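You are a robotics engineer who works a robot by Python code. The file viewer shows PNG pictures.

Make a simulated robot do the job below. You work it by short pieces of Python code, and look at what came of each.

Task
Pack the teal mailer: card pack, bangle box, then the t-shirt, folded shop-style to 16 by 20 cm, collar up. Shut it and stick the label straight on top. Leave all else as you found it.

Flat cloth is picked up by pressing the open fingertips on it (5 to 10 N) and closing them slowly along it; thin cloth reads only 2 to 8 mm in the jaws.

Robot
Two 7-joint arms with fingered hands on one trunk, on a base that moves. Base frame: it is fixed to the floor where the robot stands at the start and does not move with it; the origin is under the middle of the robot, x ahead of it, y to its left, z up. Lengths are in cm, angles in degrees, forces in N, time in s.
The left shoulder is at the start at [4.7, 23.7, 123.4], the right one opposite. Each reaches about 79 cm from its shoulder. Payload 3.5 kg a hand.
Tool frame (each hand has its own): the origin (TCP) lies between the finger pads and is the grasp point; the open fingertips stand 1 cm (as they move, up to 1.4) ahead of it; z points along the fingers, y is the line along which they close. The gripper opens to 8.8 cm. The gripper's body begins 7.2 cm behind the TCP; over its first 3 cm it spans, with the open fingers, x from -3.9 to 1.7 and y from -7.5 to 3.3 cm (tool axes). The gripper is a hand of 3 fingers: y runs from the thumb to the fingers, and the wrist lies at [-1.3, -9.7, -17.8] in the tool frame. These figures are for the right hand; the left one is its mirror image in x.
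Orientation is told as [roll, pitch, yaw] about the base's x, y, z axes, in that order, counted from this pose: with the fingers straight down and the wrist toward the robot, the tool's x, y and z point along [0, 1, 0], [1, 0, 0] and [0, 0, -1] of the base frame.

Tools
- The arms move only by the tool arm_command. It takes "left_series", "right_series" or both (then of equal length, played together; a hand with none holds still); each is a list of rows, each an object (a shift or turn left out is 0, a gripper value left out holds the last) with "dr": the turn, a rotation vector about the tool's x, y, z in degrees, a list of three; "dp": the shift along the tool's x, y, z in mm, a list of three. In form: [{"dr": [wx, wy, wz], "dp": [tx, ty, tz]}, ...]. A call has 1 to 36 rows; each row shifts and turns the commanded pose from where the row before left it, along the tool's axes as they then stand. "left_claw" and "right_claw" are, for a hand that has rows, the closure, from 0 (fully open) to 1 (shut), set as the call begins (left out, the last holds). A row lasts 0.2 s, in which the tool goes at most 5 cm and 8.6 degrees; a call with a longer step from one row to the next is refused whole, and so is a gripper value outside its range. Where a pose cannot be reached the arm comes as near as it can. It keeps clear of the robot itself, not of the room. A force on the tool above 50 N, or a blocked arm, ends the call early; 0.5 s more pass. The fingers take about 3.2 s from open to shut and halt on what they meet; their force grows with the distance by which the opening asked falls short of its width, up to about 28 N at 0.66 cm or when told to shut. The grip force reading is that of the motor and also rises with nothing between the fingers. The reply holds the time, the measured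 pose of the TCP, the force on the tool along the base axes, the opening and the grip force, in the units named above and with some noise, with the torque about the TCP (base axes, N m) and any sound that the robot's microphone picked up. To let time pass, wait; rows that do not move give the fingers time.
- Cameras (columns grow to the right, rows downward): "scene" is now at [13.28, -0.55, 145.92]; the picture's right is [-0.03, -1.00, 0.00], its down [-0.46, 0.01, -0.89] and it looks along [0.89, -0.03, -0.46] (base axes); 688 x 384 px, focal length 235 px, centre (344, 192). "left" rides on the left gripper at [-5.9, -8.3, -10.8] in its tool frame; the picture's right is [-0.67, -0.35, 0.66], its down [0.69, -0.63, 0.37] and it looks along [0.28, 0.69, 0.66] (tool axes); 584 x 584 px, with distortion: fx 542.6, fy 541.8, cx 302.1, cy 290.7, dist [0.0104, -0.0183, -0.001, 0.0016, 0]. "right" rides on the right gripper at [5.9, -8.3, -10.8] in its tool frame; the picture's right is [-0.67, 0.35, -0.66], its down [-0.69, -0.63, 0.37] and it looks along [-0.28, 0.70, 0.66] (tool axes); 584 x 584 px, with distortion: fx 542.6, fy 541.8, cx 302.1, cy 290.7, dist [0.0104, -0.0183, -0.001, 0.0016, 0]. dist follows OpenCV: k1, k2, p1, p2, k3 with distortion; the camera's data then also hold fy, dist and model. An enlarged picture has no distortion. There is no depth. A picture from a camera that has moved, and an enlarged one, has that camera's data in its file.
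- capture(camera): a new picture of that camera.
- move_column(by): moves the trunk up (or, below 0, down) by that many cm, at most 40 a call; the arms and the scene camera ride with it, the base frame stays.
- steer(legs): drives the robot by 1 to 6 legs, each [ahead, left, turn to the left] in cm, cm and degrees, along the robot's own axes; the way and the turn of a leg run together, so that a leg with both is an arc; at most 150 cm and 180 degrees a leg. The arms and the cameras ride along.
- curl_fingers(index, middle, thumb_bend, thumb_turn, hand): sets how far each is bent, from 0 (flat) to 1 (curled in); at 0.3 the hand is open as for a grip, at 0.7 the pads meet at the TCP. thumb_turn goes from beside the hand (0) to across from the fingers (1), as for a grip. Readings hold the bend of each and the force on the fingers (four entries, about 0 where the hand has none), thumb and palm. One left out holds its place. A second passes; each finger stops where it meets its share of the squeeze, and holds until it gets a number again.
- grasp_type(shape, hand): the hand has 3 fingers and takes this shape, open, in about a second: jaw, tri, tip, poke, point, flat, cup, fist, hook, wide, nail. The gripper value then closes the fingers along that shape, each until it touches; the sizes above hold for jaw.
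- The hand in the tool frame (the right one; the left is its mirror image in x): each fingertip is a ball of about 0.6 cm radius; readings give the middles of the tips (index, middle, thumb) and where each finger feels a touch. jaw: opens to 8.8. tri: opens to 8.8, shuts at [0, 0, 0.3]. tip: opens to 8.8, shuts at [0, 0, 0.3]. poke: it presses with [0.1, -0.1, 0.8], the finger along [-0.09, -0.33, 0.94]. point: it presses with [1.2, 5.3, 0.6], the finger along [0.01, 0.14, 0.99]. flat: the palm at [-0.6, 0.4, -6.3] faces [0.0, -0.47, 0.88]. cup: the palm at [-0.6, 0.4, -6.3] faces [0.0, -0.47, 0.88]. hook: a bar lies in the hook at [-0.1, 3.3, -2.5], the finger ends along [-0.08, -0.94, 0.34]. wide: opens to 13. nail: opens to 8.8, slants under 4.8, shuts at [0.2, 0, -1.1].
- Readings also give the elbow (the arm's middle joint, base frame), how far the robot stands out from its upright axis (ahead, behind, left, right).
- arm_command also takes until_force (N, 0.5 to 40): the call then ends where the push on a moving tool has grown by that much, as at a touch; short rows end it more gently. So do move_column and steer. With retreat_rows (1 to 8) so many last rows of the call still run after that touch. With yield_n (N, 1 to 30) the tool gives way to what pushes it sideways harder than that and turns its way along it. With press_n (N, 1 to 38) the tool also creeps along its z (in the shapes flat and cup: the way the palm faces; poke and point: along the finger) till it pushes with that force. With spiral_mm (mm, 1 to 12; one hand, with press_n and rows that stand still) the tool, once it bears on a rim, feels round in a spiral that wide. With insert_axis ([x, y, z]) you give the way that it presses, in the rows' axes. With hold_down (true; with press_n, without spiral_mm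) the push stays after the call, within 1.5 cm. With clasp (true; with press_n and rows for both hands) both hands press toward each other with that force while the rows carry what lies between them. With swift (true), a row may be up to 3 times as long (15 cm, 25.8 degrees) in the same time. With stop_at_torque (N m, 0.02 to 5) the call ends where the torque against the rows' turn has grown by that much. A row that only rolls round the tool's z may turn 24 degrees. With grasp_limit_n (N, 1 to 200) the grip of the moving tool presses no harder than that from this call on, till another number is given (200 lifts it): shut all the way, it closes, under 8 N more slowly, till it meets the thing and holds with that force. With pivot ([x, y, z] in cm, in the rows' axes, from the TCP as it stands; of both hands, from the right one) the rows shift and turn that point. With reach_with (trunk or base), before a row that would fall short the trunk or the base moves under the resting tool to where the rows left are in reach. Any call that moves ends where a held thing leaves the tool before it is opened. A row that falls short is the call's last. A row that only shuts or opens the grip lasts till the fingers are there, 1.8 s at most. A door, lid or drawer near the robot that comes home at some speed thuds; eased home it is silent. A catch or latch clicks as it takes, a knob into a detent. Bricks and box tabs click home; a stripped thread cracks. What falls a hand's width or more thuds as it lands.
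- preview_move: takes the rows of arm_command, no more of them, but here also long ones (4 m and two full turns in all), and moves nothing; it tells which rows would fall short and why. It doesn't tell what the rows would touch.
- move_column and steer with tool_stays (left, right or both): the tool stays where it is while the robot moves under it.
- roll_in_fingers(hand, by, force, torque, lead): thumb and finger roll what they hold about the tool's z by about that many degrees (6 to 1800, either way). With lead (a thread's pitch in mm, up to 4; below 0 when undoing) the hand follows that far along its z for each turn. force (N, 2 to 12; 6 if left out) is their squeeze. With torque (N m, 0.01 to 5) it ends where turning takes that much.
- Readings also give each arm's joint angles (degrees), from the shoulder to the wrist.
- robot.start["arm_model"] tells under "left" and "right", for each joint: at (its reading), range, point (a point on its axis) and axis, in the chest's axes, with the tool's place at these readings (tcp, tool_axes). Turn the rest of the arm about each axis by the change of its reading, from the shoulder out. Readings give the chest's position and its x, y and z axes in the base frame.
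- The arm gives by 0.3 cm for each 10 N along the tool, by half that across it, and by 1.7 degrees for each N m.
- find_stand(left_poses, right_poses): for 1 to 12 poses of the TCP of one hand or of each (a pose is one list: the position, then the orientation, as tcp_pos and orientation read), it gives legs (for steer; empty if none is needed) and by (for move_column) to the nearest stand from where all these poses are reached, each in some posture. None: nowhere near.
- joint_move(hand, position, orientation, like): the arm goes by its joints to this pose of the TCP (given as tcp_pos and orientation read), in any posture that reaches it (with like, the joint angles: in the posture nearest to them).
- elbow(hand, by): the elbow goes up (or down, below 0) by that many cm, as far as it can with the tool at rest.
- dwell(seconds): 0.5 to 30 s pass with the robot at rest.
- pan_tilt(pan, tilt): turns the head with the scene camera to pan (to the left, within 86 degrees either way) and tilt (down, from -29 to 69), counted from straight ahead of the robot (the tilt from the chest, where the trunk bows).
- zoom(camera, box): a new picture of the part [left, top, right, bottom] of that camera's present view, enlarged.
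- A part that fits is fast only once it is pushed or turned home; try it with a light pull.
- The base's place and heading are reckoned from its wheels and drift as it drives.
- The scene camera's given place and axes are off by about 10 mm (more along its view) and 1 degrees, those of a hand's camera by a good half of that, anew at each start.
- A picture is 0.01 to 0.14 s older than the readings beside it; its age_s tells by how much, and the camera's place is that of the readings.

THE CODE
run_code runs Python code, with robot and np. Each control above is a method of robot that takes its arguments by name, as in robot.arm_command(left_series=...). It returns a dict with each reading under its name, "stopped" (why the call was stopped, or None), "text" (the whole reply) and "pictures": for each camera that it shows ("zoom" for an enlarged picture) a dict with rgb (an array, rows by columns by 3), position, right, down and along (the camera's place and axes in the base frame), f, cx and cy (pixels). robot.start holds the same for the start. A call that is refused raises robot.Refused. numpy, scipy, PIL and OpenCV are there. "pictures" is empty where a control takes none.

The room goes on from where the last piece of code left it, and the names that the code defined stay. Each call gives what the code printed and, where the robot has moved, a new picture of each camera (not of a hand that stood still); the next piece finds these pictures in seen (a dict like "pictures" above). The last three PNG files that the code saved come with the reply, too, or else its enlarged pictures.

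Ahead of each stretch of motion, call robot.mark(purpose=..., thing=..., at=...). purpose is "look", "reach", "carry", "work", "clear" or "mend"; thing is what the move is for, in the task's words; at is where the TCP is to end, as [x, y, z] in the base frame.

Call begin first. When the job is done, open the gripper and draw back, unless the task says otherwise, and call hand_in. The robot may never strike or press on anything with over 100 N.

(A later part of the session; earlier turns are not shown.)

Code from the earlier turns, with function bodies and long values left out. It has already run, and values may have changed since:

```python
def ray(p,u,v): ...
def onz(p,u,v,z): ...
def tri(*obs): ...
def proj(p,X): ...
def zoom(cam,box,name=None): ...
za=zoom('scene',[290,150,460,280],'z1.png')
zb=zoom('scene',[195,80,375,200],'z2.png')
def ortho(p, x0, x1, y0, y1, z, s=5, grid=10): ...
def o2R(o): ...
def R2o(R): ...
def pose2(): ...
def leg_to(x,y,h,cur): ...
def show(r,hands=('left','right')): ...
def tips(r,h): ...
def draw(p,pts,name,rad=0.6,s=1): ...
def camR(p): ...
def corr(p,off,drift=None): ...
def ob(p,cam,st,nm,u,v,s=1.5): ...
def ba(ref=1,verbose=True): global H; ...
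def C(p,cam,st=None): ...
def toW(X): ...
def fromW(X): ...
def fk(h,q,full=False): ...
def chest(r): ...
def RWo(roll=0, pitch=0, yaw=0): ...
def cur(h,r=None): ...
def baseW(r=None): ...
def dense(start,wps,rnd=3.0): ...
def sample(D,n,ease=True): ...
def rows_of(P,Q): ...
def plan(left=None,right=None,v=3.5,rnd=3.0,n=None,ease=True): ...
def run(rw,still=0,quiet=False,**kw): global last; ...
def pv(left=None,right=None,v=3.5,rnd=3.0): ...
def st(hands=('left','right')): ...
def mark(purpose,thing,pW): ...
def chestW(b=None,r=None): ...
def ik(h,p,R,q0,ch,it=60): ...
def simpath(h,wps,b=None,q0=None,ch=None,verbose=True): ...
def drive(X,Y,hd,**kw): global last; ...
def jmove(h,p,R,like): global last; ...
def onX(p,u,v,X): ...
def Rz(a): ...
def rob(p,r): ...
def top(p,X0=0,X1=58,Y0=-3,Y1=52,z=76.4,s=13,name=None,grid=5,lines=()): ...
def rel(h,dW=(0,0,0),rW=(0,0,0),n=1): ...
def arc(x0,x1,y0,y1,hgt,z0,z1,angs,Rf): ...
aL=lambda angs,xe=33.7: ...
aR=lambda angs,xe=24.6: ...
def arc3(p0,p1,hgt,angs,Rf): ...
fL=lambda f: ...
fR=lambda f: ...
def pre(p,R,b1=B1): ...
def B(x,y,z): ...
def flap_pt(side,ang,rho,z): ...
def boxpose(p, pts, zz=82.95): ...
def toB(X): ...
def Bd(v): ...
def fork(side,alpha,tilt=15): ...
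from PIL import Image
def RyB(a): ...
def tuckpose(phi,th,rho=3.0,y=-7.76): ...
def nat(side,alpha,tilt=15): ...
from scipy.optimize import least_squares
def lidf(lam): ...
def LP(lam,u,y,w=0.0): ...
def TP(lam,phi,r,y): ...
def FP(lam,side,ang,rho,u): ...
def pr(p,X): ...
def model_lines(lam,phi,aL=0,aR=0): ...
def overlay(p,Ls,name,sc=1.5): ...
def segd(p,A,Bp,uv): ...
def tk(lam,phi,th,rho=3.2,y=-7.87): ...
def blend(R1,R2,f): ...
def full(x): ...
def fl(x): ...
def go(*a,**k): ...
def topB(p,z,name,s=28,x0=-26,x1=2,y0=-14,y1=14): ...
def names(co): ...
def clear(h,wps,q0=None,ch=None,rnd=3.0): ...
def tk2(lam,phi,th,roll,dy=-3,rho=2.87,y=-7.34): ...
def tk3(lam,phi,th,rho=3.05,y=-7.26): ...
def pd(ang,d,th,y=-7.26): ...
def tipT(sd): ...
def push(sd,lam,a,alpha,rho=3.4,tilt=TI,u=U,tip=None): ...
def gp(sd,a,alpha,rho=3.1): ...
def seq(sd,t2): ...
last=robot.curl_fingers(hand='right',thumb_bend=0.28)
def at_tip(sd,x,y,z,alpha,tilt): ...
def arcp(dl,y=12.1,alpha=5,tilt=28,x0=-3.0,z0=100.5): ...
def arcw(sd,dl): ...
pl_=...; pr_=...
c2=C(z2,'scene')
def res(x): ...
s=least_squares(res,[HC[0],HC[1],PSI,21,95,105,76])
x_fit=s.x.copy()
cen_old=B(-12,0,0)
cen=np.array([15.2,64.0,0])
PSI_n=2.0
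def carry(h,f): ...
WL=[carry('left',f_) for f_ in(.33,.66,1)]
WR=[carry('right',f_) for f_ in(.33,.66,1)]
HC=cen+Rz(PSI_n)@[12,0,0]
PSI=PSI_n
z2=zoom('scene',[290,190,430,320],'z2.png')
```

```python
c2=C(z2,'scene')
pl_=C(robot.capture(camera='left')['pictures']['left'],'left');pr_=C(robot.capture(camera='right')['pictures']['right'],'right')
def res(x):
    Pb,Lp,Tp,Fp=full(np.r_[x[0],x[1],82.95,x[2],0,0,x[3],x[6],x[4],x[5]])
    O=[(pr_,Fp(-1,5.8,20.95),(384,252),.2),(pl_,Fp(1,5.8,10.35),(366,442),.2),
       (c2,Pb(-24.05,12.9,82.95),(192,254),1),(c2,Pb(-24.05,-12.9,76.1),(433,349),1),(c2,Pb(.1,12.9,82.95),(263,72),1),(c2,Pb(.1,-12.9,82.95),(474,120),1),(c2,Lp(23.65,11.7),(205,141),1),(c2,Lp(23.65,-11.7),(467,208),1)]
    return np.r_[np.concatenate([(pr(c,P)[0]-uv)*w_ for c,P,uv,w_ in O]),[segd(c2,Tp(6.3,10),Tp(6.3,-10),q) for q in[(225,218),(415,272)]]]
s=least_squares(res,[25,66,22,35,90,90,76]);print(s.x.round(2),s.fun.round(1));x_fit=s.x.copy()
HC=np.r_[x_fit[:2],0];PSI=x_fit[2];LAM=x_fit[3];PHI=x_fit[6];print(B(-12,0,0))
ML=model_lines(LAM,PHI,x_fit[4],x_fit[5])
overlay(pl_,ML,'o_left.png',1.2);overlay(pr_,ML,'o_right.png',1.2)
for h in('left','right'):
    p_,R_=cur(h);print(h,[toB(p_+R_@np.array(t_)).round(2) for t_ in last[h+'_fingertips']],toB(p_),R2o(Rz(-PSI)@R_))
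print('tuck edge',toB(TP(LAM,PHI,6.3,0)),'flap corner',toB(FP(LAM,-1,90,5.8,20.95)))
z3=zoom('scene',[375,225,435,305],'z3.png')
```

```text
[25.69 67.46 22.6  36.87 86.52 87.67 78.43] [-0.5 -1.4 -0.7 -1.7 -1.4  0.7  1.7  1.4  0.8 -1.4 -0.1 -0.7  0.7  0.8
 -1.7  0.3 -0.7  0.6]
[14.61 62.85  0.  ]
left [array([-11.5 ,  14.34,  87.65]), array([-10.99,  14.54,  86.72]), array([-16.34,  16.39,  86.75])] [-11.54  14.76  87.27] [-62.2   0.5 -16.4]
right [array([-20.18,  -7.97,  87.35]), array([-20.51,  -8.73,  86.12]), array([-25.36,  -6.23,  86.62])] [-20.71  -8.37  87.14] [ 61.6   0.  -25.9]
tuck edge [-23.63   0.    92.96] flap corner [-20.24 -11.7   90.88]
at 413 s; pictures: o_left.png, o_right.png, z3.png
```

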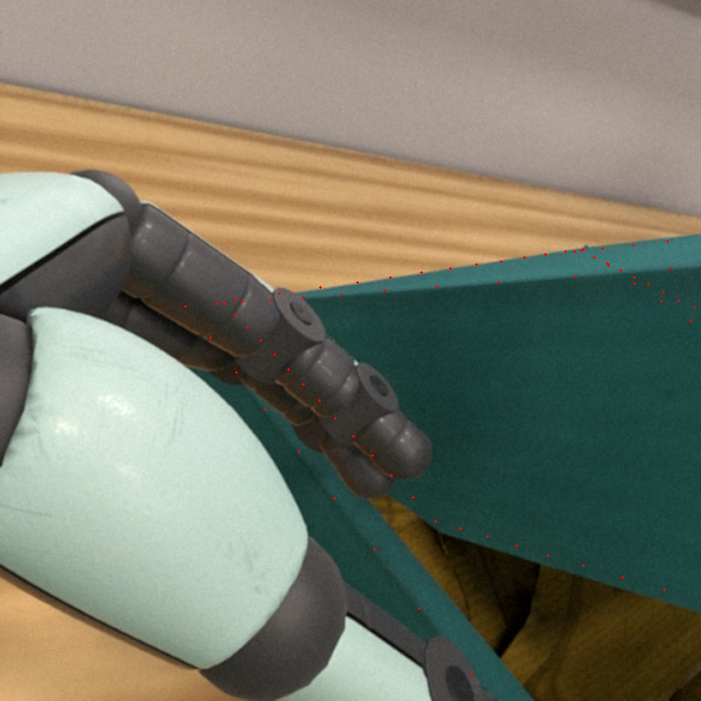

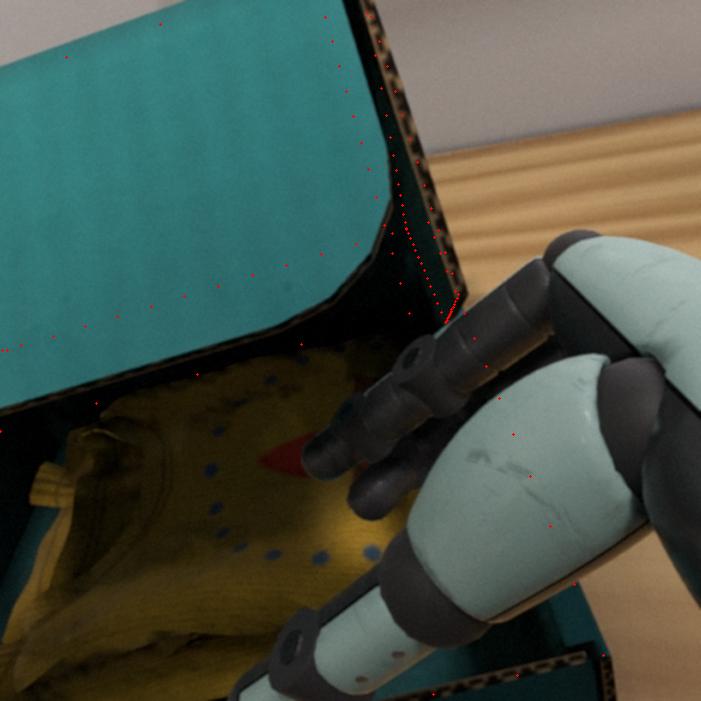

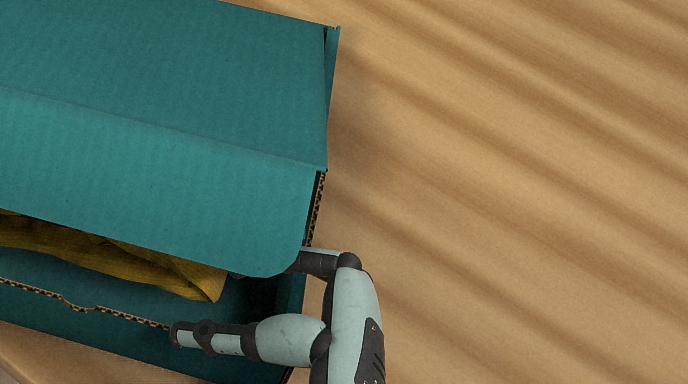

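```python
def res(x):
    return np.r_[[segd(c2,TP(LAM,x[0],x[1],10),TP(LAM,x[0],x[1],-10),q) for q in[(225,218),(415,272)]],[.3*segd(pr_,TP(LAM,x[0],x[1],0),TP(LAM,x[0],x[1],-10),q) for q in[(10,341),(230,275)]]]
s=least_squares(res,[78,6.3]);print(s.x,s.fun.round(1))
RLt=RWo(0,-8,PSI-78)
def onlid(lam,u=20.0,y=5.5,h=0.0): return LP(lam,u,y,-0.15)+Bd([0.6*np.sin(np.radians(lam))-0.3,0,0.6*np.cos(np.radians(lam))+0.3+h]),RLt
WL=[(B(-13,17.5,93),blend(cur('left')[1],RLt,0.35)),(B(-15,13,99.5),blend(cur('left')[1],RLt,0.8)),onlid(LAM,h=2.2)]
WL2=[onlid(l_) for l_ in(LAM,30,24,19)]
simpath('left',WL+WL2+[onlid(10),onlid(0)]);clear('left',WL+WL2+[onlid(10),onlid(0)],rnd=1)
RRt=RWo(0,-25,PSI+12);TH=np.array([0,-5,0.1])
def thumb(lam,phi,r_=3.3,y=-3.0,gap=0.0):
    a_=np.radians(phi+90-lam);nn_=Bd([-np.cos(a_),0,-np.sin(a_)])*-1
    return TP(lam,phi,r_,y)+nn_*(0.75+gap)-RRt@TH,RRt
WR=[(B(-24,-12,88),blend(cur('right')[1],RRt,0.1)),(B(-30,-13,92),blend(cur('right')[1],RRt,0.5)),(B(-27,-7,99),RRt)]
WR2=[thumb(19,78,gap=1.5),thumb(19,104),thumb(12.5,104)]
simpath('right',WR+WR2)
for p_,R_ in WR+WR2: print('tcp',toB(p_).round(1),'thumb',toB(p_+R_@TH).round(1),'fing',toB(p_+R_@[0,5,.2]).round(1),'wr',toB(p_+R_@[-1.3,-9.7,-17.8]).round(1),'cam',toB(p_+R_@[5.9,-8.3,-10.8]).round(1))
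for p_,R_ in WL+WL2: print('L tcp',toB(p_).round(1),'wr',toB(p_+R_@[1.3,-9.7,-17.8]).round(1),'cam',toB(p_+R_@[-5.9,-8.3,-10.8]).round(1))
```

```text
[74.12  6.16] [-0.7  0.6  0.2 -0.2]
left [ 6.96 78.63 93.  ] err 0.03 q [ 24.  41. -23.  60. 136. -80. -23.] sh [-31.  60. 132.] el [-26.  82. 112.] wr [ -1.  94. 103.]
left [ 6.85 73.7  99.5 ] err 0.03 q [ 24.  49. -25.  91. 119. -78. -26.] sh [-31.  60. 132.] el [-28.  84. 115.] wr [  1.  86. 114.]
left [ 8.94 66.45 98.05] err 0.02 q [ 26.  42. -32.  99. 102. -75. -26.] sh [-31.  60. 132.] el [-25.  82. 113.] wr [  3.  77. 114.]
left [ 8.94 66.45 95.85] err 0.02 q [ 25.  40. -32.  96. 100. -73. -29.] sh [-31.  60. 132.] el [-25.  81. 112.] wr [  3.  77. 112.]
left [ 7.65 65.92 93.9 ] err 0.00 q [ 22.  40. -33.  97.  98. -72. -31.] sh [-32.  60. 132.] el [-27.  81. 111.] wr [  2.  77. 110.]
left [ 6.71 65.52 92.07] err 0.00 q [ 20.  39. -33.  96.  96. -70. -34.] sh [-32.  60. 132.] el [-27.  80. 110.] wr [  1.  76. 108.]
left [ 6.07 65.25 90.47] err 0.00 q [ 18.  38. -33.  95.  95. -69. -36.] sh [-32.  60. 132.] el [-28.  80. 110.] wr [  0.  76. 107.]
left [ 5.23 64.91 87.46] err 0.00 q [ 16.  36. -33.  92.  94. -67. -41.] sh [-32.  60. 132.] el [-29.  78. 108.] wr [ -1.  76. 104.]
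left [ 4.83 64.74 84.  ] err 0.01 q [ 14.  32. -34.  85.  93. -64. -48.] sh [-32.  60. 132.] el [-29.  77. 107.] wr [ -1.  75. 100.]
left err 0.03 stem 14.6 lowest elbow 107.4 [ 14.  32. -34.  85.  93. -64. -48.]
right [ 8.14 47.16 88.  ] err 0.01 q [  9.  33. -69. 103. 114.  52. -40.] sh [-13.  16. 132.] el [ -2.   5. 106.] wr [-2. 32. 96.]
right [ 2.99 43.93 92.  ] err 0.01 q [  7.  38. -75. 122. 114.  73. -84.] sh [-13.  16. 132.] el [ -3.   3. 107.] wr [ -8.  30. 102.]
right [ 3.45 50.63 99.  ] err 0.00 q [  18.   19.  -74.  124.  112.  104. -145.] sh [-13.  16. 132.] el [ -1.  14. 105.] wr [ -9.  40. 111.]
right [ 6.54 57.26 91.18] err 0.03 q [  24.   11.  -74.   97.  120.   87. -126.] sh [-13.  16. 133.] el [ -0.  19. 105.] wr [ -6.  47. 103.]
right [ 8.94 58.25 89.63] err 0.03 q [  26.   10.  -73.   91.  123.   81. -122.] sh [-13.  16. 133.] el [  1.  20. 106.] wr [ -4.  48. 102.]
right [ 8.61 58.12 86.95] err 0.01 q [  25.    9.  -74.   86.  121.   77. -117.] sh [-13.  16. 133.] el [ -0.  20. 105.] wr [-4. 48. 99.]
tcp [-24. -12.  88.] thumb [-28.5  -9.9  87.6] fing [-19.4 -13.9  88.2] wr [-39.7 -22.1  96. ] cam [-34.6 -13.6  98.3]
tcp [-30. -13.  92.] thumb [-34.6 -12.   90.4] fing [-25.2 -13.8  93.3] wr [-45.3 -21.2 102.5] cam [-41.6 -11.9 101.2]
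tcp [-27.  -7.  99.] thumb [-31.4  -7.9  96.8] fing [-22.5  -6.  100.9] wr [-42.7 -11.7 111. ] cam [-40.   -3.7 105.3]
tcp [-21.6  -2.1  91.2] thumb [-26.  -3.  89.] fing [-17.1  -1.1  93.1] wr [-37.3  -6.7 103.2] cam [-34.6   1.2  97.5]
tcp [-19.   -2.1  89.6] thumb [-23.4  -3.   87.4] fing [-14.5  -1.1  91.6] wr [-34.7  -6.7 101.7] cam [-32.1   1.2  95.9]
tcp [-19.4  -2.1  87. ] thumb [-23.8  -3.   84.8] fing [-14.8  -1.1  88.9] wr [-35.   -6.7  99. ] cam [-32.4   1.2  93.2]
L tcp [-13.   17.5  93. ] wr [-14.8  34.8 103.4] cam [-19.6  25.9 103.3]
L tcp [-15.   13.   99.5] wr [-15.7  27.  114.2] cam [-22.5  21.2 109.4]
L tcp [-15.9   5.5  98. ] wr [-17.1  17.6 114.3] cam [-23.6  13.8 107.6]
L tcp [-15.9   5.5  95.8] wr [-17.1  17.6 112.1] cam [-23.6  13.8 105.4]
L tcp [-17.2   5.5  93.9] wr [-18.5  17.6 110.2] cam [-25.   13.8 103.4]
L tcp [-18.3   5.5  92.1] wr [-19.5  17.6 108.3] cam [-26.1  13.8 101.6]
L tcp [-19.    5.5  90.5] wr [-20.2  17.6 106.7] cam [-26.8  13.8 100. ]
at 413 s; pictures: none, as the robot has not moved
```

```python
WRa=[(B(-24.5,-13,88),blend(cur('right')[1],RRt,0.1)),(B(-31,-14,93),blend(cur('right')[1],RRt,0.55))]
r=pv(left=WL,right=WRa,rnd=1.5)
if 'every row' in r['text']:
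    mark('reach','lid of the teal mailer',WL[-1][0])
    go(left=WL,right=WRa,v=3.0,rnd=1.5,left_claw=1.0,right_claw=0.0)
    z2=zoom('scene',[290,190,430,320],'z2.png');overlay(C(z2,'scene'),model_lines(LAM,74,87,87),'o1.png')
```

```text
preview 13 every row is in reach
left fingertips at the last pose, as now bent (base frame): [[110.1, -31.1, 97.8], [110.5, -32.1, 97.7], [114.6, -28.4, 97.2]]
right fingertips at the last pose, as now bent (base frame): [[87.0, -28.1, 93.0], [85.8, -28.8, 92.4], [84.3, -23.8, 91.0]]
t 416.9 stopped None base [-24.11  36.91  23.2 ] chest [-26.25  36.03 132.27]
  ! ["left joints allow a turn about the tool's z of: [220.0, -130.0]", "right joints allow a turn about the tool's z of: [100.0, -230.0]", 'stops so far: 1']
  left [ 8.92 66.33 97.95] [  0.   -7.7 -55.7] F [0.87 0.49 1.  ] w 0.0 g 2.9 ff [0.0, 0.0, 0.0, 0.0, 0.1, 0.1] 
     q [26.2, 42.2, -32.1, 99.4, 101.4, -75.2, -25.4] el [-25.05  82.01 112.8 ]
  right [ 2.43 42.62 93.01] [ 31.2 -19.1  13.2] F [ 0.34 -1.26  1.3 ] w 8.18 g 0.2 ff [0.1, 0.0, 0.0, 0.0, 0.1, 0.0] 
     q [5.5, 39.0, -74.8, 125.4, 112.0, 75.3, -90.0] el [ -3.53   1.36 107.4 ]
at 418 s; pictures: scene, right, left, z2.png, o1.png
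```

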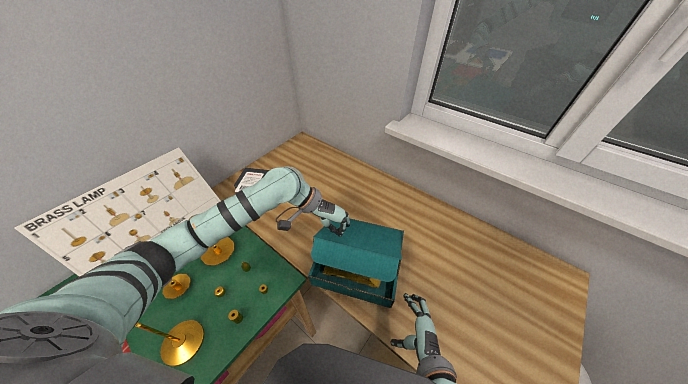

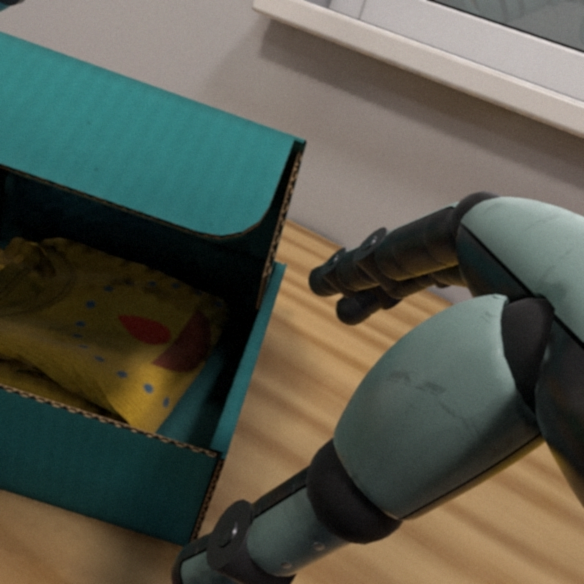

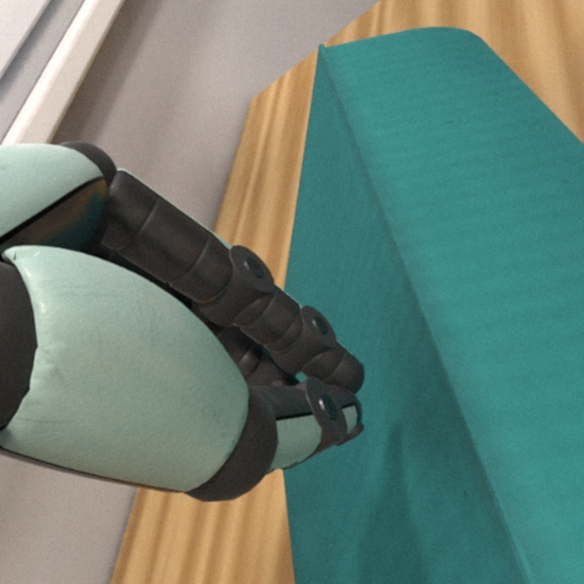

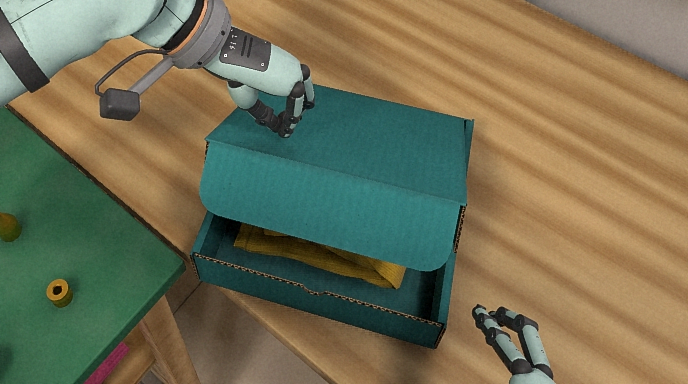

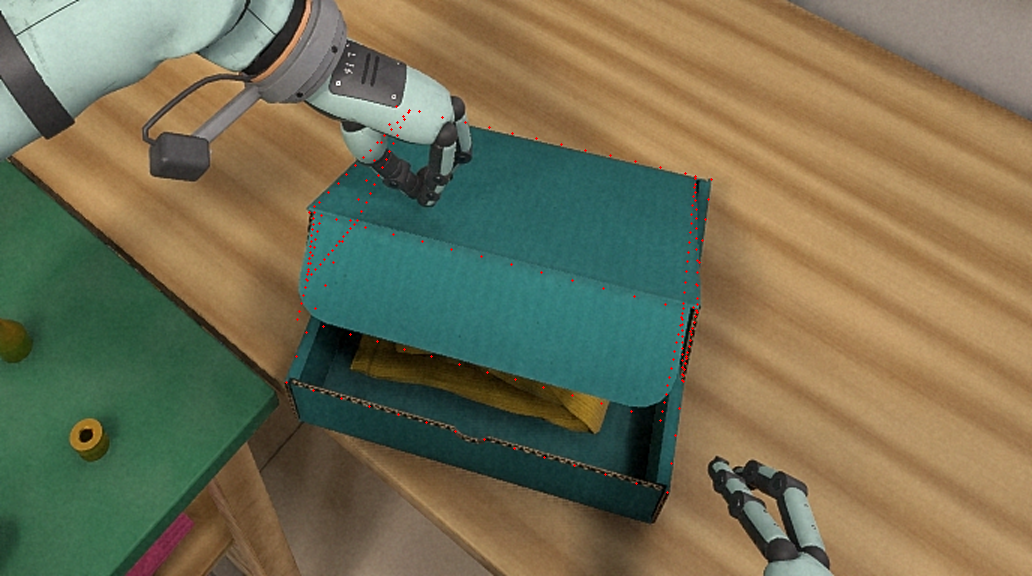

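```python
mark('work','lid of the teal mailer',WL2[-1][0])
go(left=WL2,v=1.3,rnd=0.3,until_force=12)
if not last['stopped']:
    WRb=[(B(-27,-6,93.5),RRt),thumb(19,74,gap=1.0)]
    mark('reach','tuck flap of the teal mailer',WRb[-1][0])
    go(right=WRb,v=2.5,rnd=1.5,still=2);st(['left'])
z2=zoom('scene',[290,190,430,320],'z2.png');overlay(C(z2,'scene'),model_lines(19,74,87,87)[:3],'o1.png')
pr_=C(robot.capture(camera='right')['pictures']['right'],'right');overlay(pr_,model_lines(19,74,87,87)[:3],'o_right.png',1.2)
```

```text
t 422.6 stopped None base [-24.11  36.91  23.2 ] chest [-26.26  36.03 132.27]
  ! ["left joints allow a turn about the tool's z of: [220.0, -110.0]", 'stops so far: 1']
  left [ 6.11 65.21 90.47] [  0.3  -8.3 -55.2] F [1.41 0.01 0.9 ] w 0.0 g 27.9 ff [0.0, 0.0, 0.1, 0.1, 0.0, 0.1] 
     q [17.5, 38.3, -33.1, 95.7, 95.1, -68.0, -36.2] el [-28.31  79.52 109.7 ]
t 426.0 stopped None base [-24.11  36.91  23.2 ] chest [-26.23  36.13 132.27]
  ! ['left_mean force: [0.7, -0.92, 0.22]', 'right_mean force: [-0.69, -1.54, -0.03]', "right joints allow a turn about the tool's z of: [40.0, -170.0]", 'stops so far: 1']
  right [ 6.7  57.45 91.06] [ -0.1 -24.8  34.8] F [ 1.21 -0.77 -0.3 ] w 8.18 g 0.2 ff [0.0, 0.0, 0.1, 0.0, 0.0, 0.0] 
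     q [23.0, 10.2, -73.0, 96.9, 119.6, 85.5, -127.6] el [ -0.69  18.84 104.8 ]
t 426.0 stopped None base [-24.11  36.91  23.2 ] chest [-26.23  36.13 132.27]
  ! ['left_mean force: [0.7, -0.92, 0.22]', 'right_mean force: [-0.69, -1.54, -0.03]', "right joints allow a turn about the tool's z of: [40.0, -170.0]", 'stops so far: 1']
  left [ 6.1  65.27 90.46] [  0.3  -8.3 -55.2] F [0.98 0.57 0.3 ] w 0.0 g 2.9 ff [0.1, 0.0, 0.0, 0.0, 0.0, 0.0] 
     q [17.4, 38.3, -33.1, 95.9, 95.0, -68.0, -36.1] el [-28.31  79.52 109.7 ]
at 428 s; pictures: scene, right, left, z2.png, o1.png, o_right.png
```

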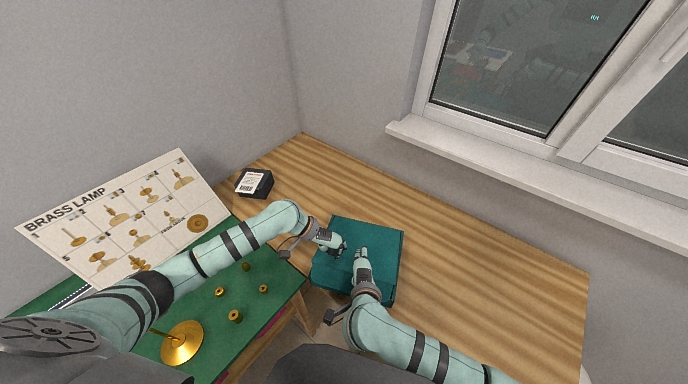

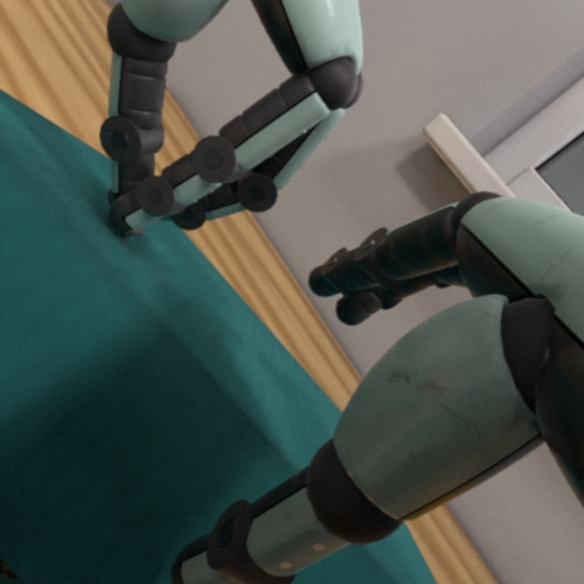

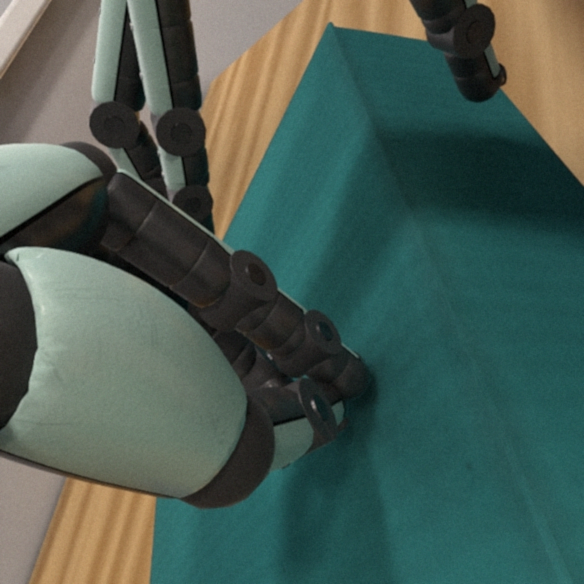

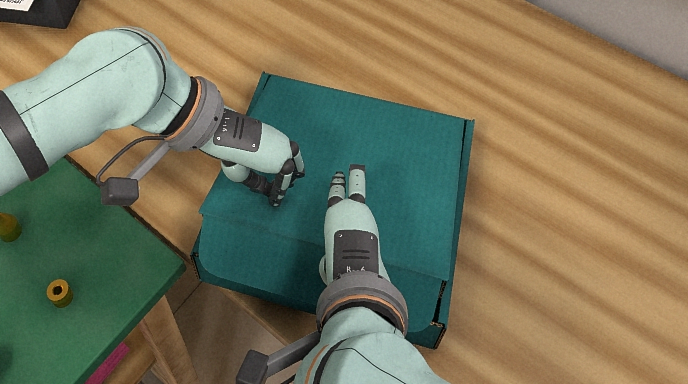

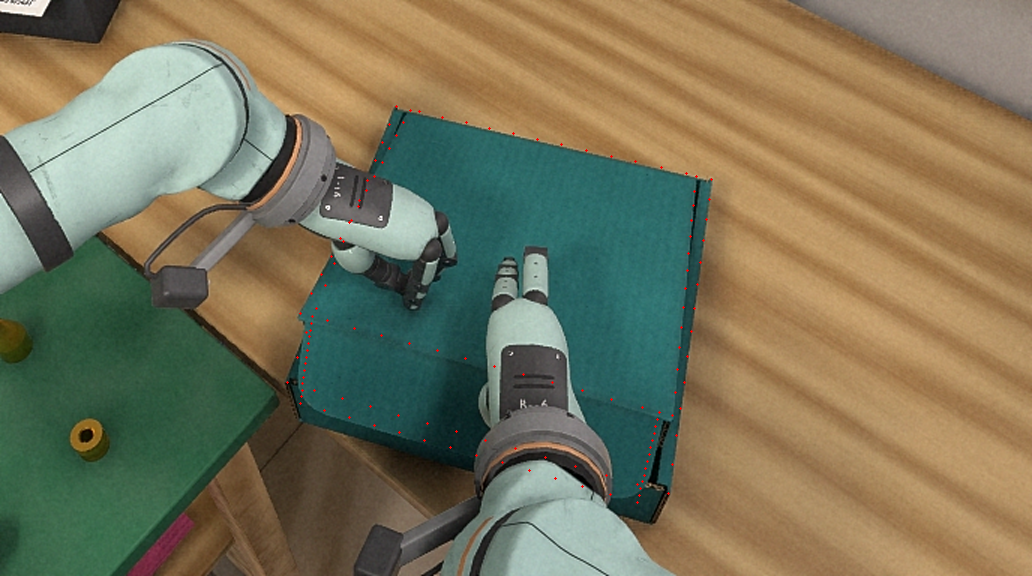

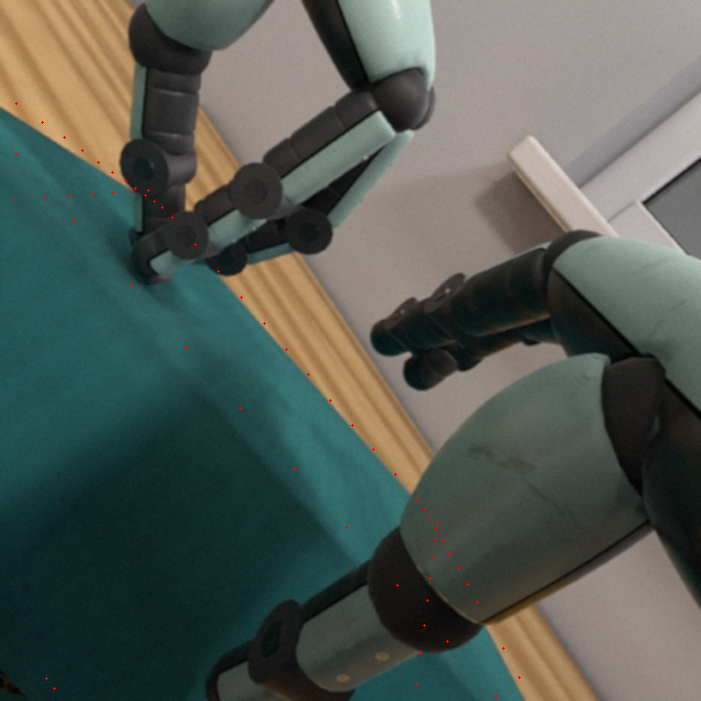

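```python
WRc=[thumb(18,76),thumb(18,90),thumb(18,105)]
print([toB(p_+R_@TH).round(2) for p_,R_ in WRc],last['right_fingertips'])
mark('work','tuck flap of the teal mailer',WRc[-1][0])
go(right=WRc,v=0.8,rnd=0.2,until_force=12,still=2);st(['left'])
z2=zoom('scene',[290,190,430,320],'z2.png');overlay(C(z2,'scene'),model_lines(18,103,87,87)[:3],'o1.png')
pr_=C(robot.capture(camera='right')['pictures']['right'],'right');overlay(pr_,model_lines(18,103,87,87)[:3],'o_right.png',1.2)
```

```text
[array([-24.88,  -3.  ,  87.86]), array([-24.23,  -3.  ,  87.35]), array([-23.41,  -3.  ,  87.  ])] [[0.58, 4.91, 0.27], [-0.96, 4.94, 0.29], [0.05, -5.0, 0.12]]
t 430.9 stopped None base [-24.11  36.91  23.2 ] chest [-26.3   36.1  132.27]
  ! ['left_mean force: [0.53, -0.17, -0.92]', 'right_mean force: [-2.56, 0.54, 1.77]', 'right_touch: [-, -, [-0.15, -4.67, 0.41]]', "right joints allow a turn about the tool's z of: [30.0, -180.0]", 'stops so far: 1']
  right [ 8.9  58.22 89.23] [ -0.1 -24.6  34.9] F [-1.05 -2.58  1.4 ] w 8.21 g 0.1 ff [0.0, 0.1, 0.0, 0.0, 2.0, 0.0] 
     q [25.0, 9.6, -71.9, 90.5, 122.8, 79.6, -122.9] el [  0.01  19.55 105.2 ]
t 430.9 stopped None base [-24.11  36.91  23.2 ] chest [-26.3   36.1  132.27]
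  ! ['left_mean force: [0.53, -0.17, -0.92]', 'right_mean force: [-2.56, 0.54, 1.77]', 'right_touch: [-, -, [-0.15, -4.67, 0.41]]', "right joints allow a turn about the tool's z of: [30.0, -180.0]", 'stops so far: 1']
  left [ 6.06 65.25 90.43] [  0.3  -8.3 -55.2] F [ 0.28  0.57 -0.8 ] w 0.0 g 2.8 ff [0.0, 0.0, 0.1, 0.0, 0.0, 0.1] 
     q [17.5, 38.3, -33.1, 95.7, 95.0, -68.0, -36.2] el [-28.31  79.52 109.6 ]
at 433 s; pictures: scene, right, z2.png, o1.png, o_right.png
```

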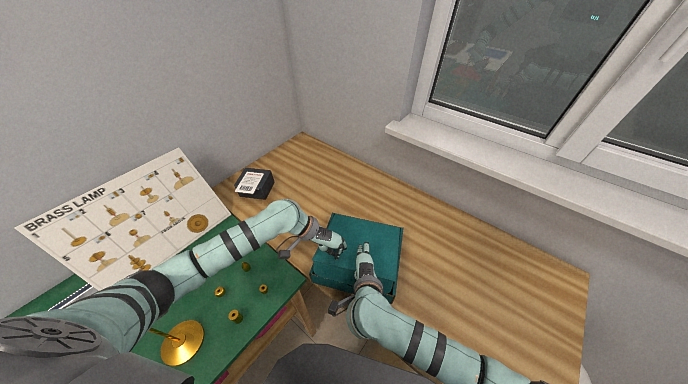

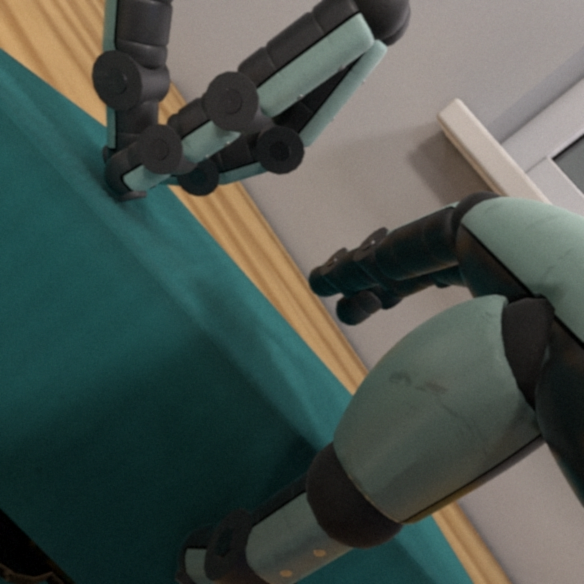

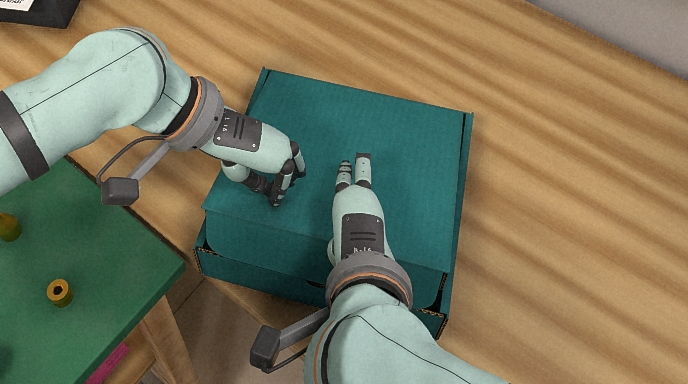

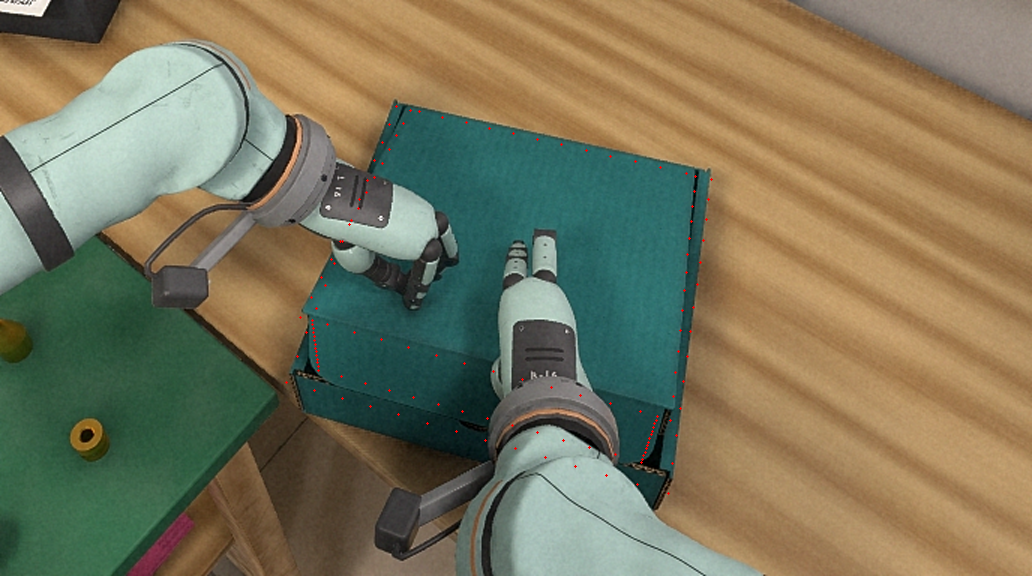

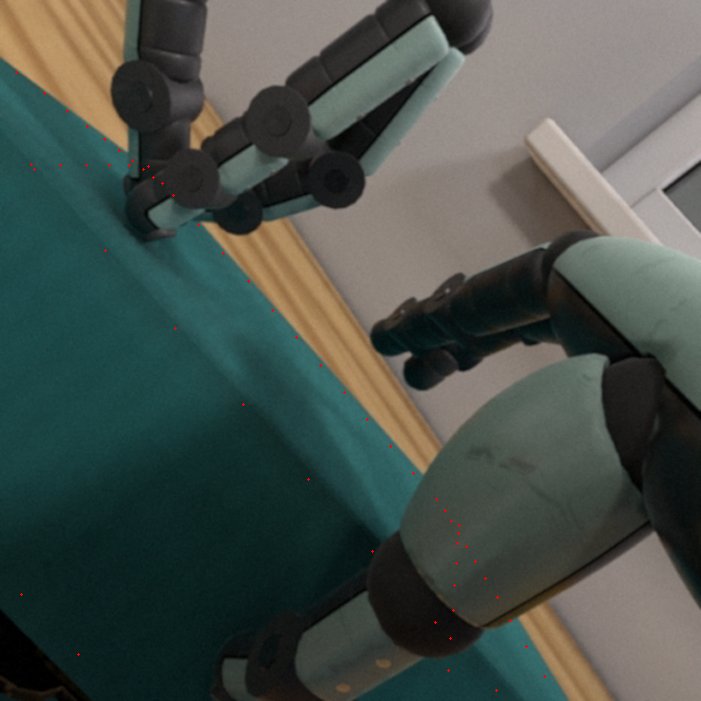

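```python
def meas_closed(tag=''):
    global za,zb,ca,cb,pl_,pr_
    za=zoom('scene',[302,235,362,300],f'za.png');ca=C(za,'scene')
    zb=zoom('scene',[360,245,420,310],f'zb.png');cb=C(zb,'scene')
    pl_=C(robot.capture(camera='left')['pictures']['left'],'left');pr_=C(robot.capture(camera='right')['pictures']['right'],'right')
meas_closed();Image.fromarray(pl_['rgb']).save('zl.png');c2=C(z2,'scene')
```

```text
at 437 s; pictures: za.png, zb.png, zl.png
```

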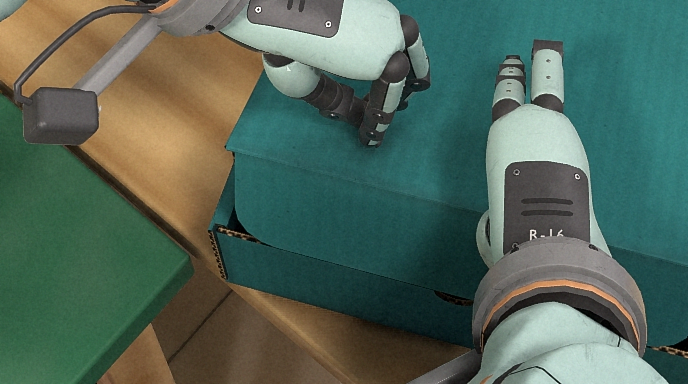

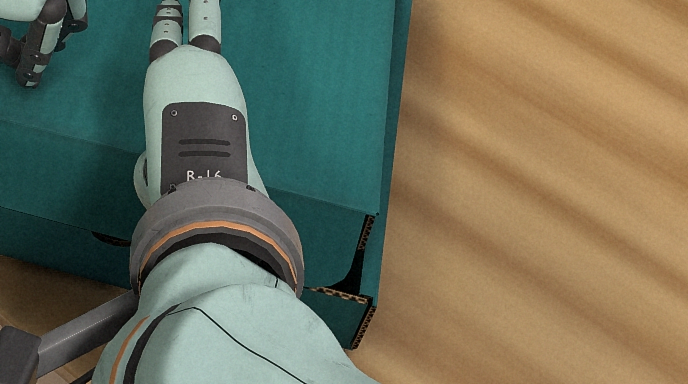

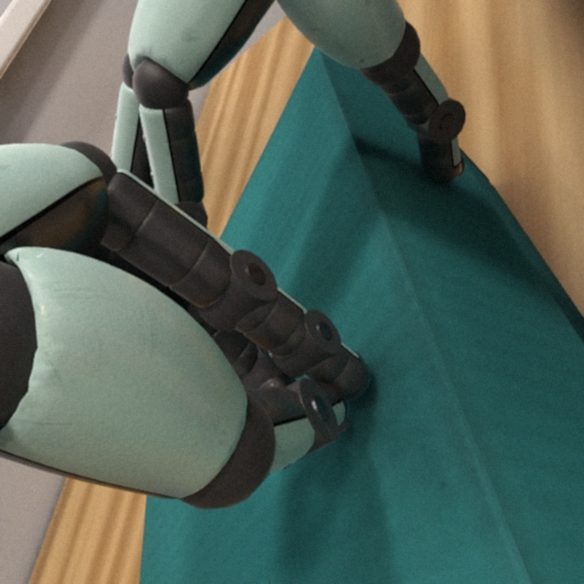

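```python
def res(x):
    Pb,Lp,Tp,Fp=full(np.r_[x[0],x[1],82.95,x[2],0,0,x[3],x[4],88,88])
    O=[(ca,Pb(-24.05,12.9,82.95),(209,231),.5),(ca,Lp(23.65,11.7),(226,148),.5),(cb,Pb(-24.05,-12.9,82.95),(376,303),.5),(cb,Lp(23.65,-11.7),(379,214),.5),
       (c2,Pb(.1,12.9,82.95),(263,68),1),(c2,Pb(.1,-12.9,82.95),(473,113),1),(pl_,Lp(23.65,-11.7),(316,46),.3)]
    return np.r_[np.concatenate([(pr(c,P)[0]-uv)*w_ for c,P,uv,w_ in O]),[.5*segd(ca,Tp(6.16,10),Tp(6.16,-10),q) for q in[(300,259),(440,291)]],[.3*segd(pr_,Tp(6.16,3),Tp(6.16,-1),q) for q in[(0,508),(75,583)]]]
s=least_squares(res,[26,67.7,23,18,90]);print(s.x.round(2),s.fun.round(1));x_fit=s.x.copy()
HC=np.r_[x_fit[:2],0];PSI=x_fit[2];LAM,PHI=x_fit[3:5]
print('centre',B(-12,0,0),'edge',toB(TP(LAM,PHI,6.16,0)),'crease',toB(TP(LAM,PHI,0,0)))
for h in('left','right'):
    p_,R_=cur(h);print(h,[toB(p_+R_@np.array(t_)).round(2) for t_ in last[h+'_fingertips']])
```

```text
[26.36 68.08 23.71 17.54 88.26] [ 0.7  0.8  1.1  0.  -0.3  3.  -0.7  0.2 -0.  -1.8 -0.8 -2.1  0.1  1.6
  0.7 -1.9  0.7  0.6]
centre [15.37 63.26  0.  ] edge [-24.58  -0.    84.26] crease [-22.55  -0.    90.08]
left [array([-20.39,   5.21,  90.08]), array([-18.68,   5.52,  90.14]), array([-19.56,   5.74,  90.39])]
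right [array([-15.57,  -0.55,  91.03]), array([-15.24,  -2.05,  91.02]), array([-24.42,  -2.91,  86.93])]
at 437 s; pictures: none, as the robot has not moved
```

```python
pR,RR=cur('right');pL,RL=cur('left')
mark('work','tuck flap of the teal mailer',pR+Bd([1.15,0,0.1]))
go(left=[(pL+[0,0,-0.2],RL),(pL+Bd([-0.05,0,-0.32]),RL)],right=[(pR+Bd([0.15,0,0.03]),RR),(pR+Bd([1.15,0,0.1]),RR)],v=0.3,rnd=0,until_force=12,still=2)
z2=zoom('scene',[290,190,430,320]);c2=C(z2,'scene');meas_closed()
overlay(c2,model_lines(17,103,87,87)[:3],'o1.png')
```

```text
t 439.6 stopped None base [-24.11  36.91  23.2 ] chest [-26.27  36.1  132.27]
  ! ['left_mean force: [0.4, -0.92, 1.75]', 'left_touch: [[-0.66, -0.04, 0.51], -, -]', 'right_mean force: [-2.82, 0.36, -0.53]', 'right_touch: [-, -, [-0.02, -4.28, 0.48]]', "left joints allow a turn about the tool's z of: [220.0, -100.0]", "right joints allow a turn about the tool's z of: [30.0, -180.0]", 'stops so far: 1']
  left [ 6.09 65.29 90.17] [  0.2  -8.3 -55.2] F [ 0.99 -0.13  1.5 ] w 0.0 g 2.5 ff [4.3, 0.0, 0.1, 0.0, 0.0, 0.1] 
     q [17.4, 38.1, -33.2, 95.2, 95.1, -67.9, -36.8] el [-28.32  79.42 109.6 ]
  right [ 9.94 58.65 89.3 ] [ -0.1 -24.8  34.8] F [-0.46 -2.66 -0.3 ] w 7.73 g 0.1 ff [0.0, 0.0, 0.1, 0.0, 1.7, 0.0] 
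     q [26.1, 9.5, -71.1, 89.1, 124.1, 78.1, -122.3] el [  0.47  19.99 105.5 ]
at 443 s; pictures: scene, right, left, za.png, zb.png, o1.png
```

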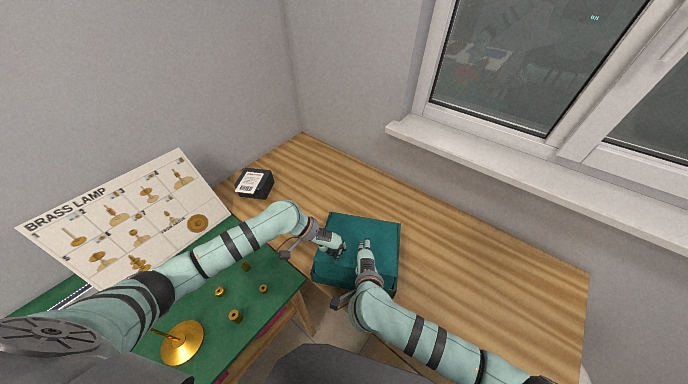

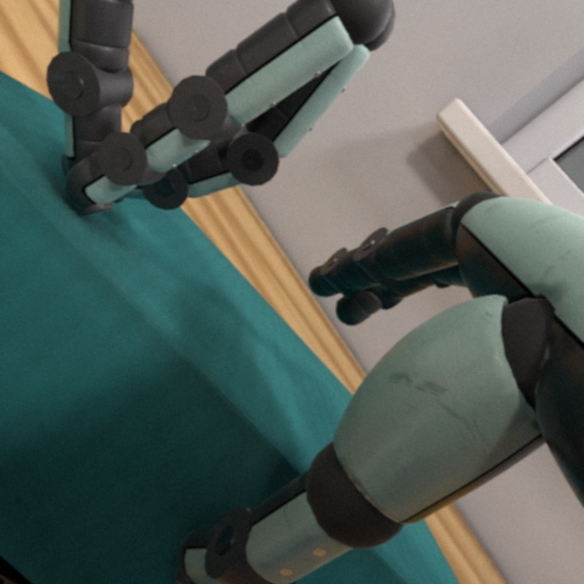

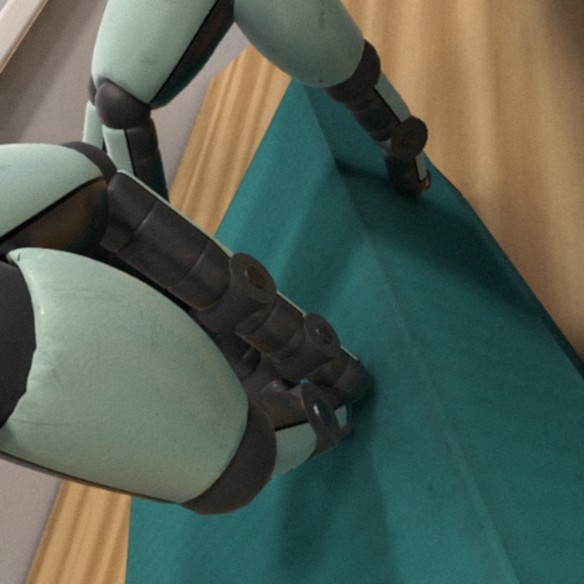

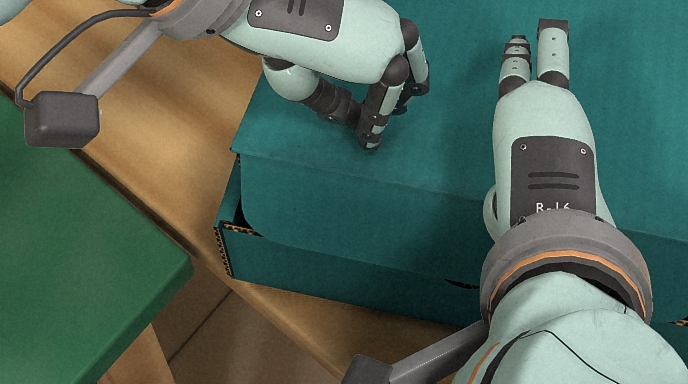

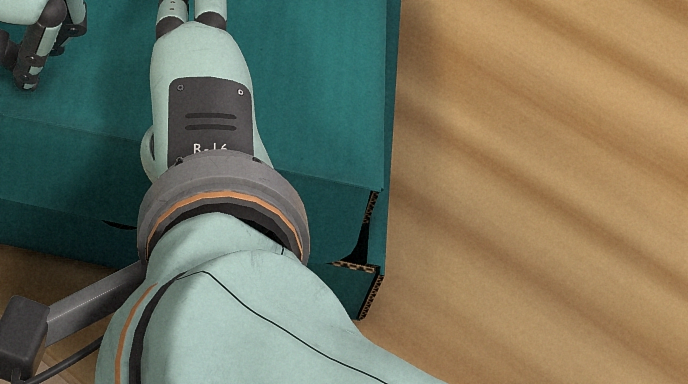

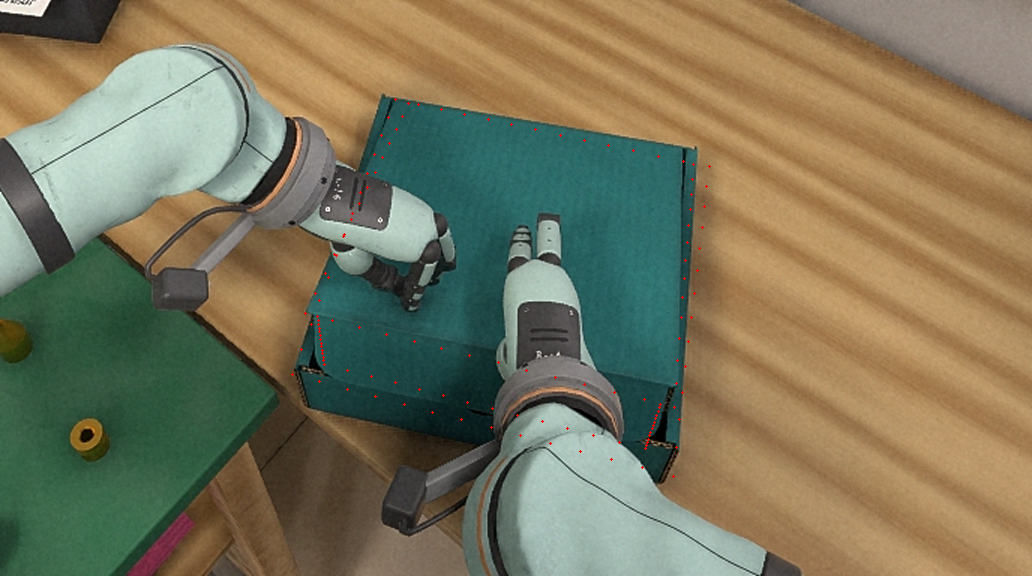

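```python
def res(x):
    Pb,Lp,Tp,Fp=full(np.r_[x[0],x[1],82.95,x[2],0,0,x[3],x[4],88,88])
    O=[(ca,Pb(-24.05,12.9,82.95),(214,227),.5),(ca,Lp(23.65,11.7),(230,149),.5),(cb,Pb(-24.05,-12.9,82.95),(384,273),.5),(cb,Lp(23.65,-11.7),(383,191),.5),
       (c2,Pb(.1,12.9,82.95),(254,63),1),(c2,Pb(.1,-12.9,82.95),(464,98),1),(pl_,Lp(23.65,-11.7),(293,80),.3)]
    return np.r_[np.concatenate([(pr(c,P)[0]-uv)*w_ for c,P,uv,w_ in O]),[.5*segd(ca,Tp(6.16,10),Tp(6.16,-10),q) for q in[(300,249),(446,279)]],[.3*segd(pr_,Tp(6.16,3),Tp(6.16,-1),q) for q in[(0,555),(32,583)]]]
s=least_squares(res,[26,69,27,17,90]);print(s.x.round(2),s.fun.round(1));x_fit=s.x.copy()
HC=np.r_[x_fit[:2],0];PSI=x_fit[2];LAM,PHI=x_fit[3:5]
print('centre',B(-12,0,0),'edge',toB(TP(LAM,PHI,6.16,0)),'crease',toB(TP(LAM,PHI,0,0)))
def lidgap(P): b_=toB(P);return (b_[2]-82.95)*np.cos(np.radians(LAM))+b_[0]*np.sin(np.radians(LAM))
for h in('left','right'):
    p_,R_=cur(h);print(h,[(toB(p_+R_@np.array(t_)).round(2),lidgap(p_+R_@np.array(t_)).round(2)) for t_ in last[h+'_fingertips']])
pR,RR=cur('right');tt=np.array(last['right_fingertips']);Pt=pR+RR@tt[2]
for da in(12,14,16,18):
    Q=RyB(da);print(da,[lidgap(Pt+Q@RR@(t_-tt[2])).round(2) for t_ in tt[:2]],'cam',toB(Pt+Q@RR@([5.9,-8.3,-10.8]-tt[2])).round(1),'wr',toB(Pt+Q@RR@([-1.3,-9.7,-17.8]-tt[2])).round(1))
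pL,RL=cur('left');print('L cam',toB(pL+RL@[-5.9,-8.3,-10.8]).round(1),'wr',toB(pL+RL@[1.3,-9.7,-17.8]).round(1),last['right_bend'])
```

```text
[26.79 69.53 26.79 15.98 88.13] [ 0.7  0.3  1.3  0.8 -0.9  0.7 -1.2 -0.8  0.9 -0.5 -0.4 -0.7  1.8 -0.
 -1.3 -1.5  1.3  1.2]
centre [16.07 64.12  0.  ] edge [-24.62   0.    83.6 ] crease [-22.74  -0.    89.46]
left [(array([-21.04,   5.37,  89.93]), np.float64(0.91)), (array([-19.46,   5.58,  89.92]), np.float64(1.35)), (array([-20.15,   5.94,  90.15]), np.float64(1.37))]
right [(array([-15.49,  -0.91,  91.11]), np.float64(3.58)), (array([-15.24,  -2.43,  91.11]), np.float64(3.65)), (array([-24.16,  -2.7 ,  87.31]), np.float64(-2.46))]
12 [np.float64(1.94), np.float64(1.95)] cam [-30.8   2.1  97.2] wr [-32.7  -5.6 103.5]
14 [np.float64(1.64), np.float64(1.65)] cam [-30.4   2.1  97.4] wr [-32.1  -5.6 103.8]
16 [np.float64(1.34), np.float64(1.34)] cam [-30.1   2.1  97.6] wr [-31.5  -5.6 104.1]
18 [np.float64(1.04), np.float64(1.02)] cam [-29.7   2.1  97.8] wr [-30.9  -5.6 104.3]
L cam [-27.6  14.4  99.6] wr [-20.9  17.8 106.4] [0.3, 0.3, 0.38, 0.97]
at 443 s; pictures: none, as the robot has not moved
```

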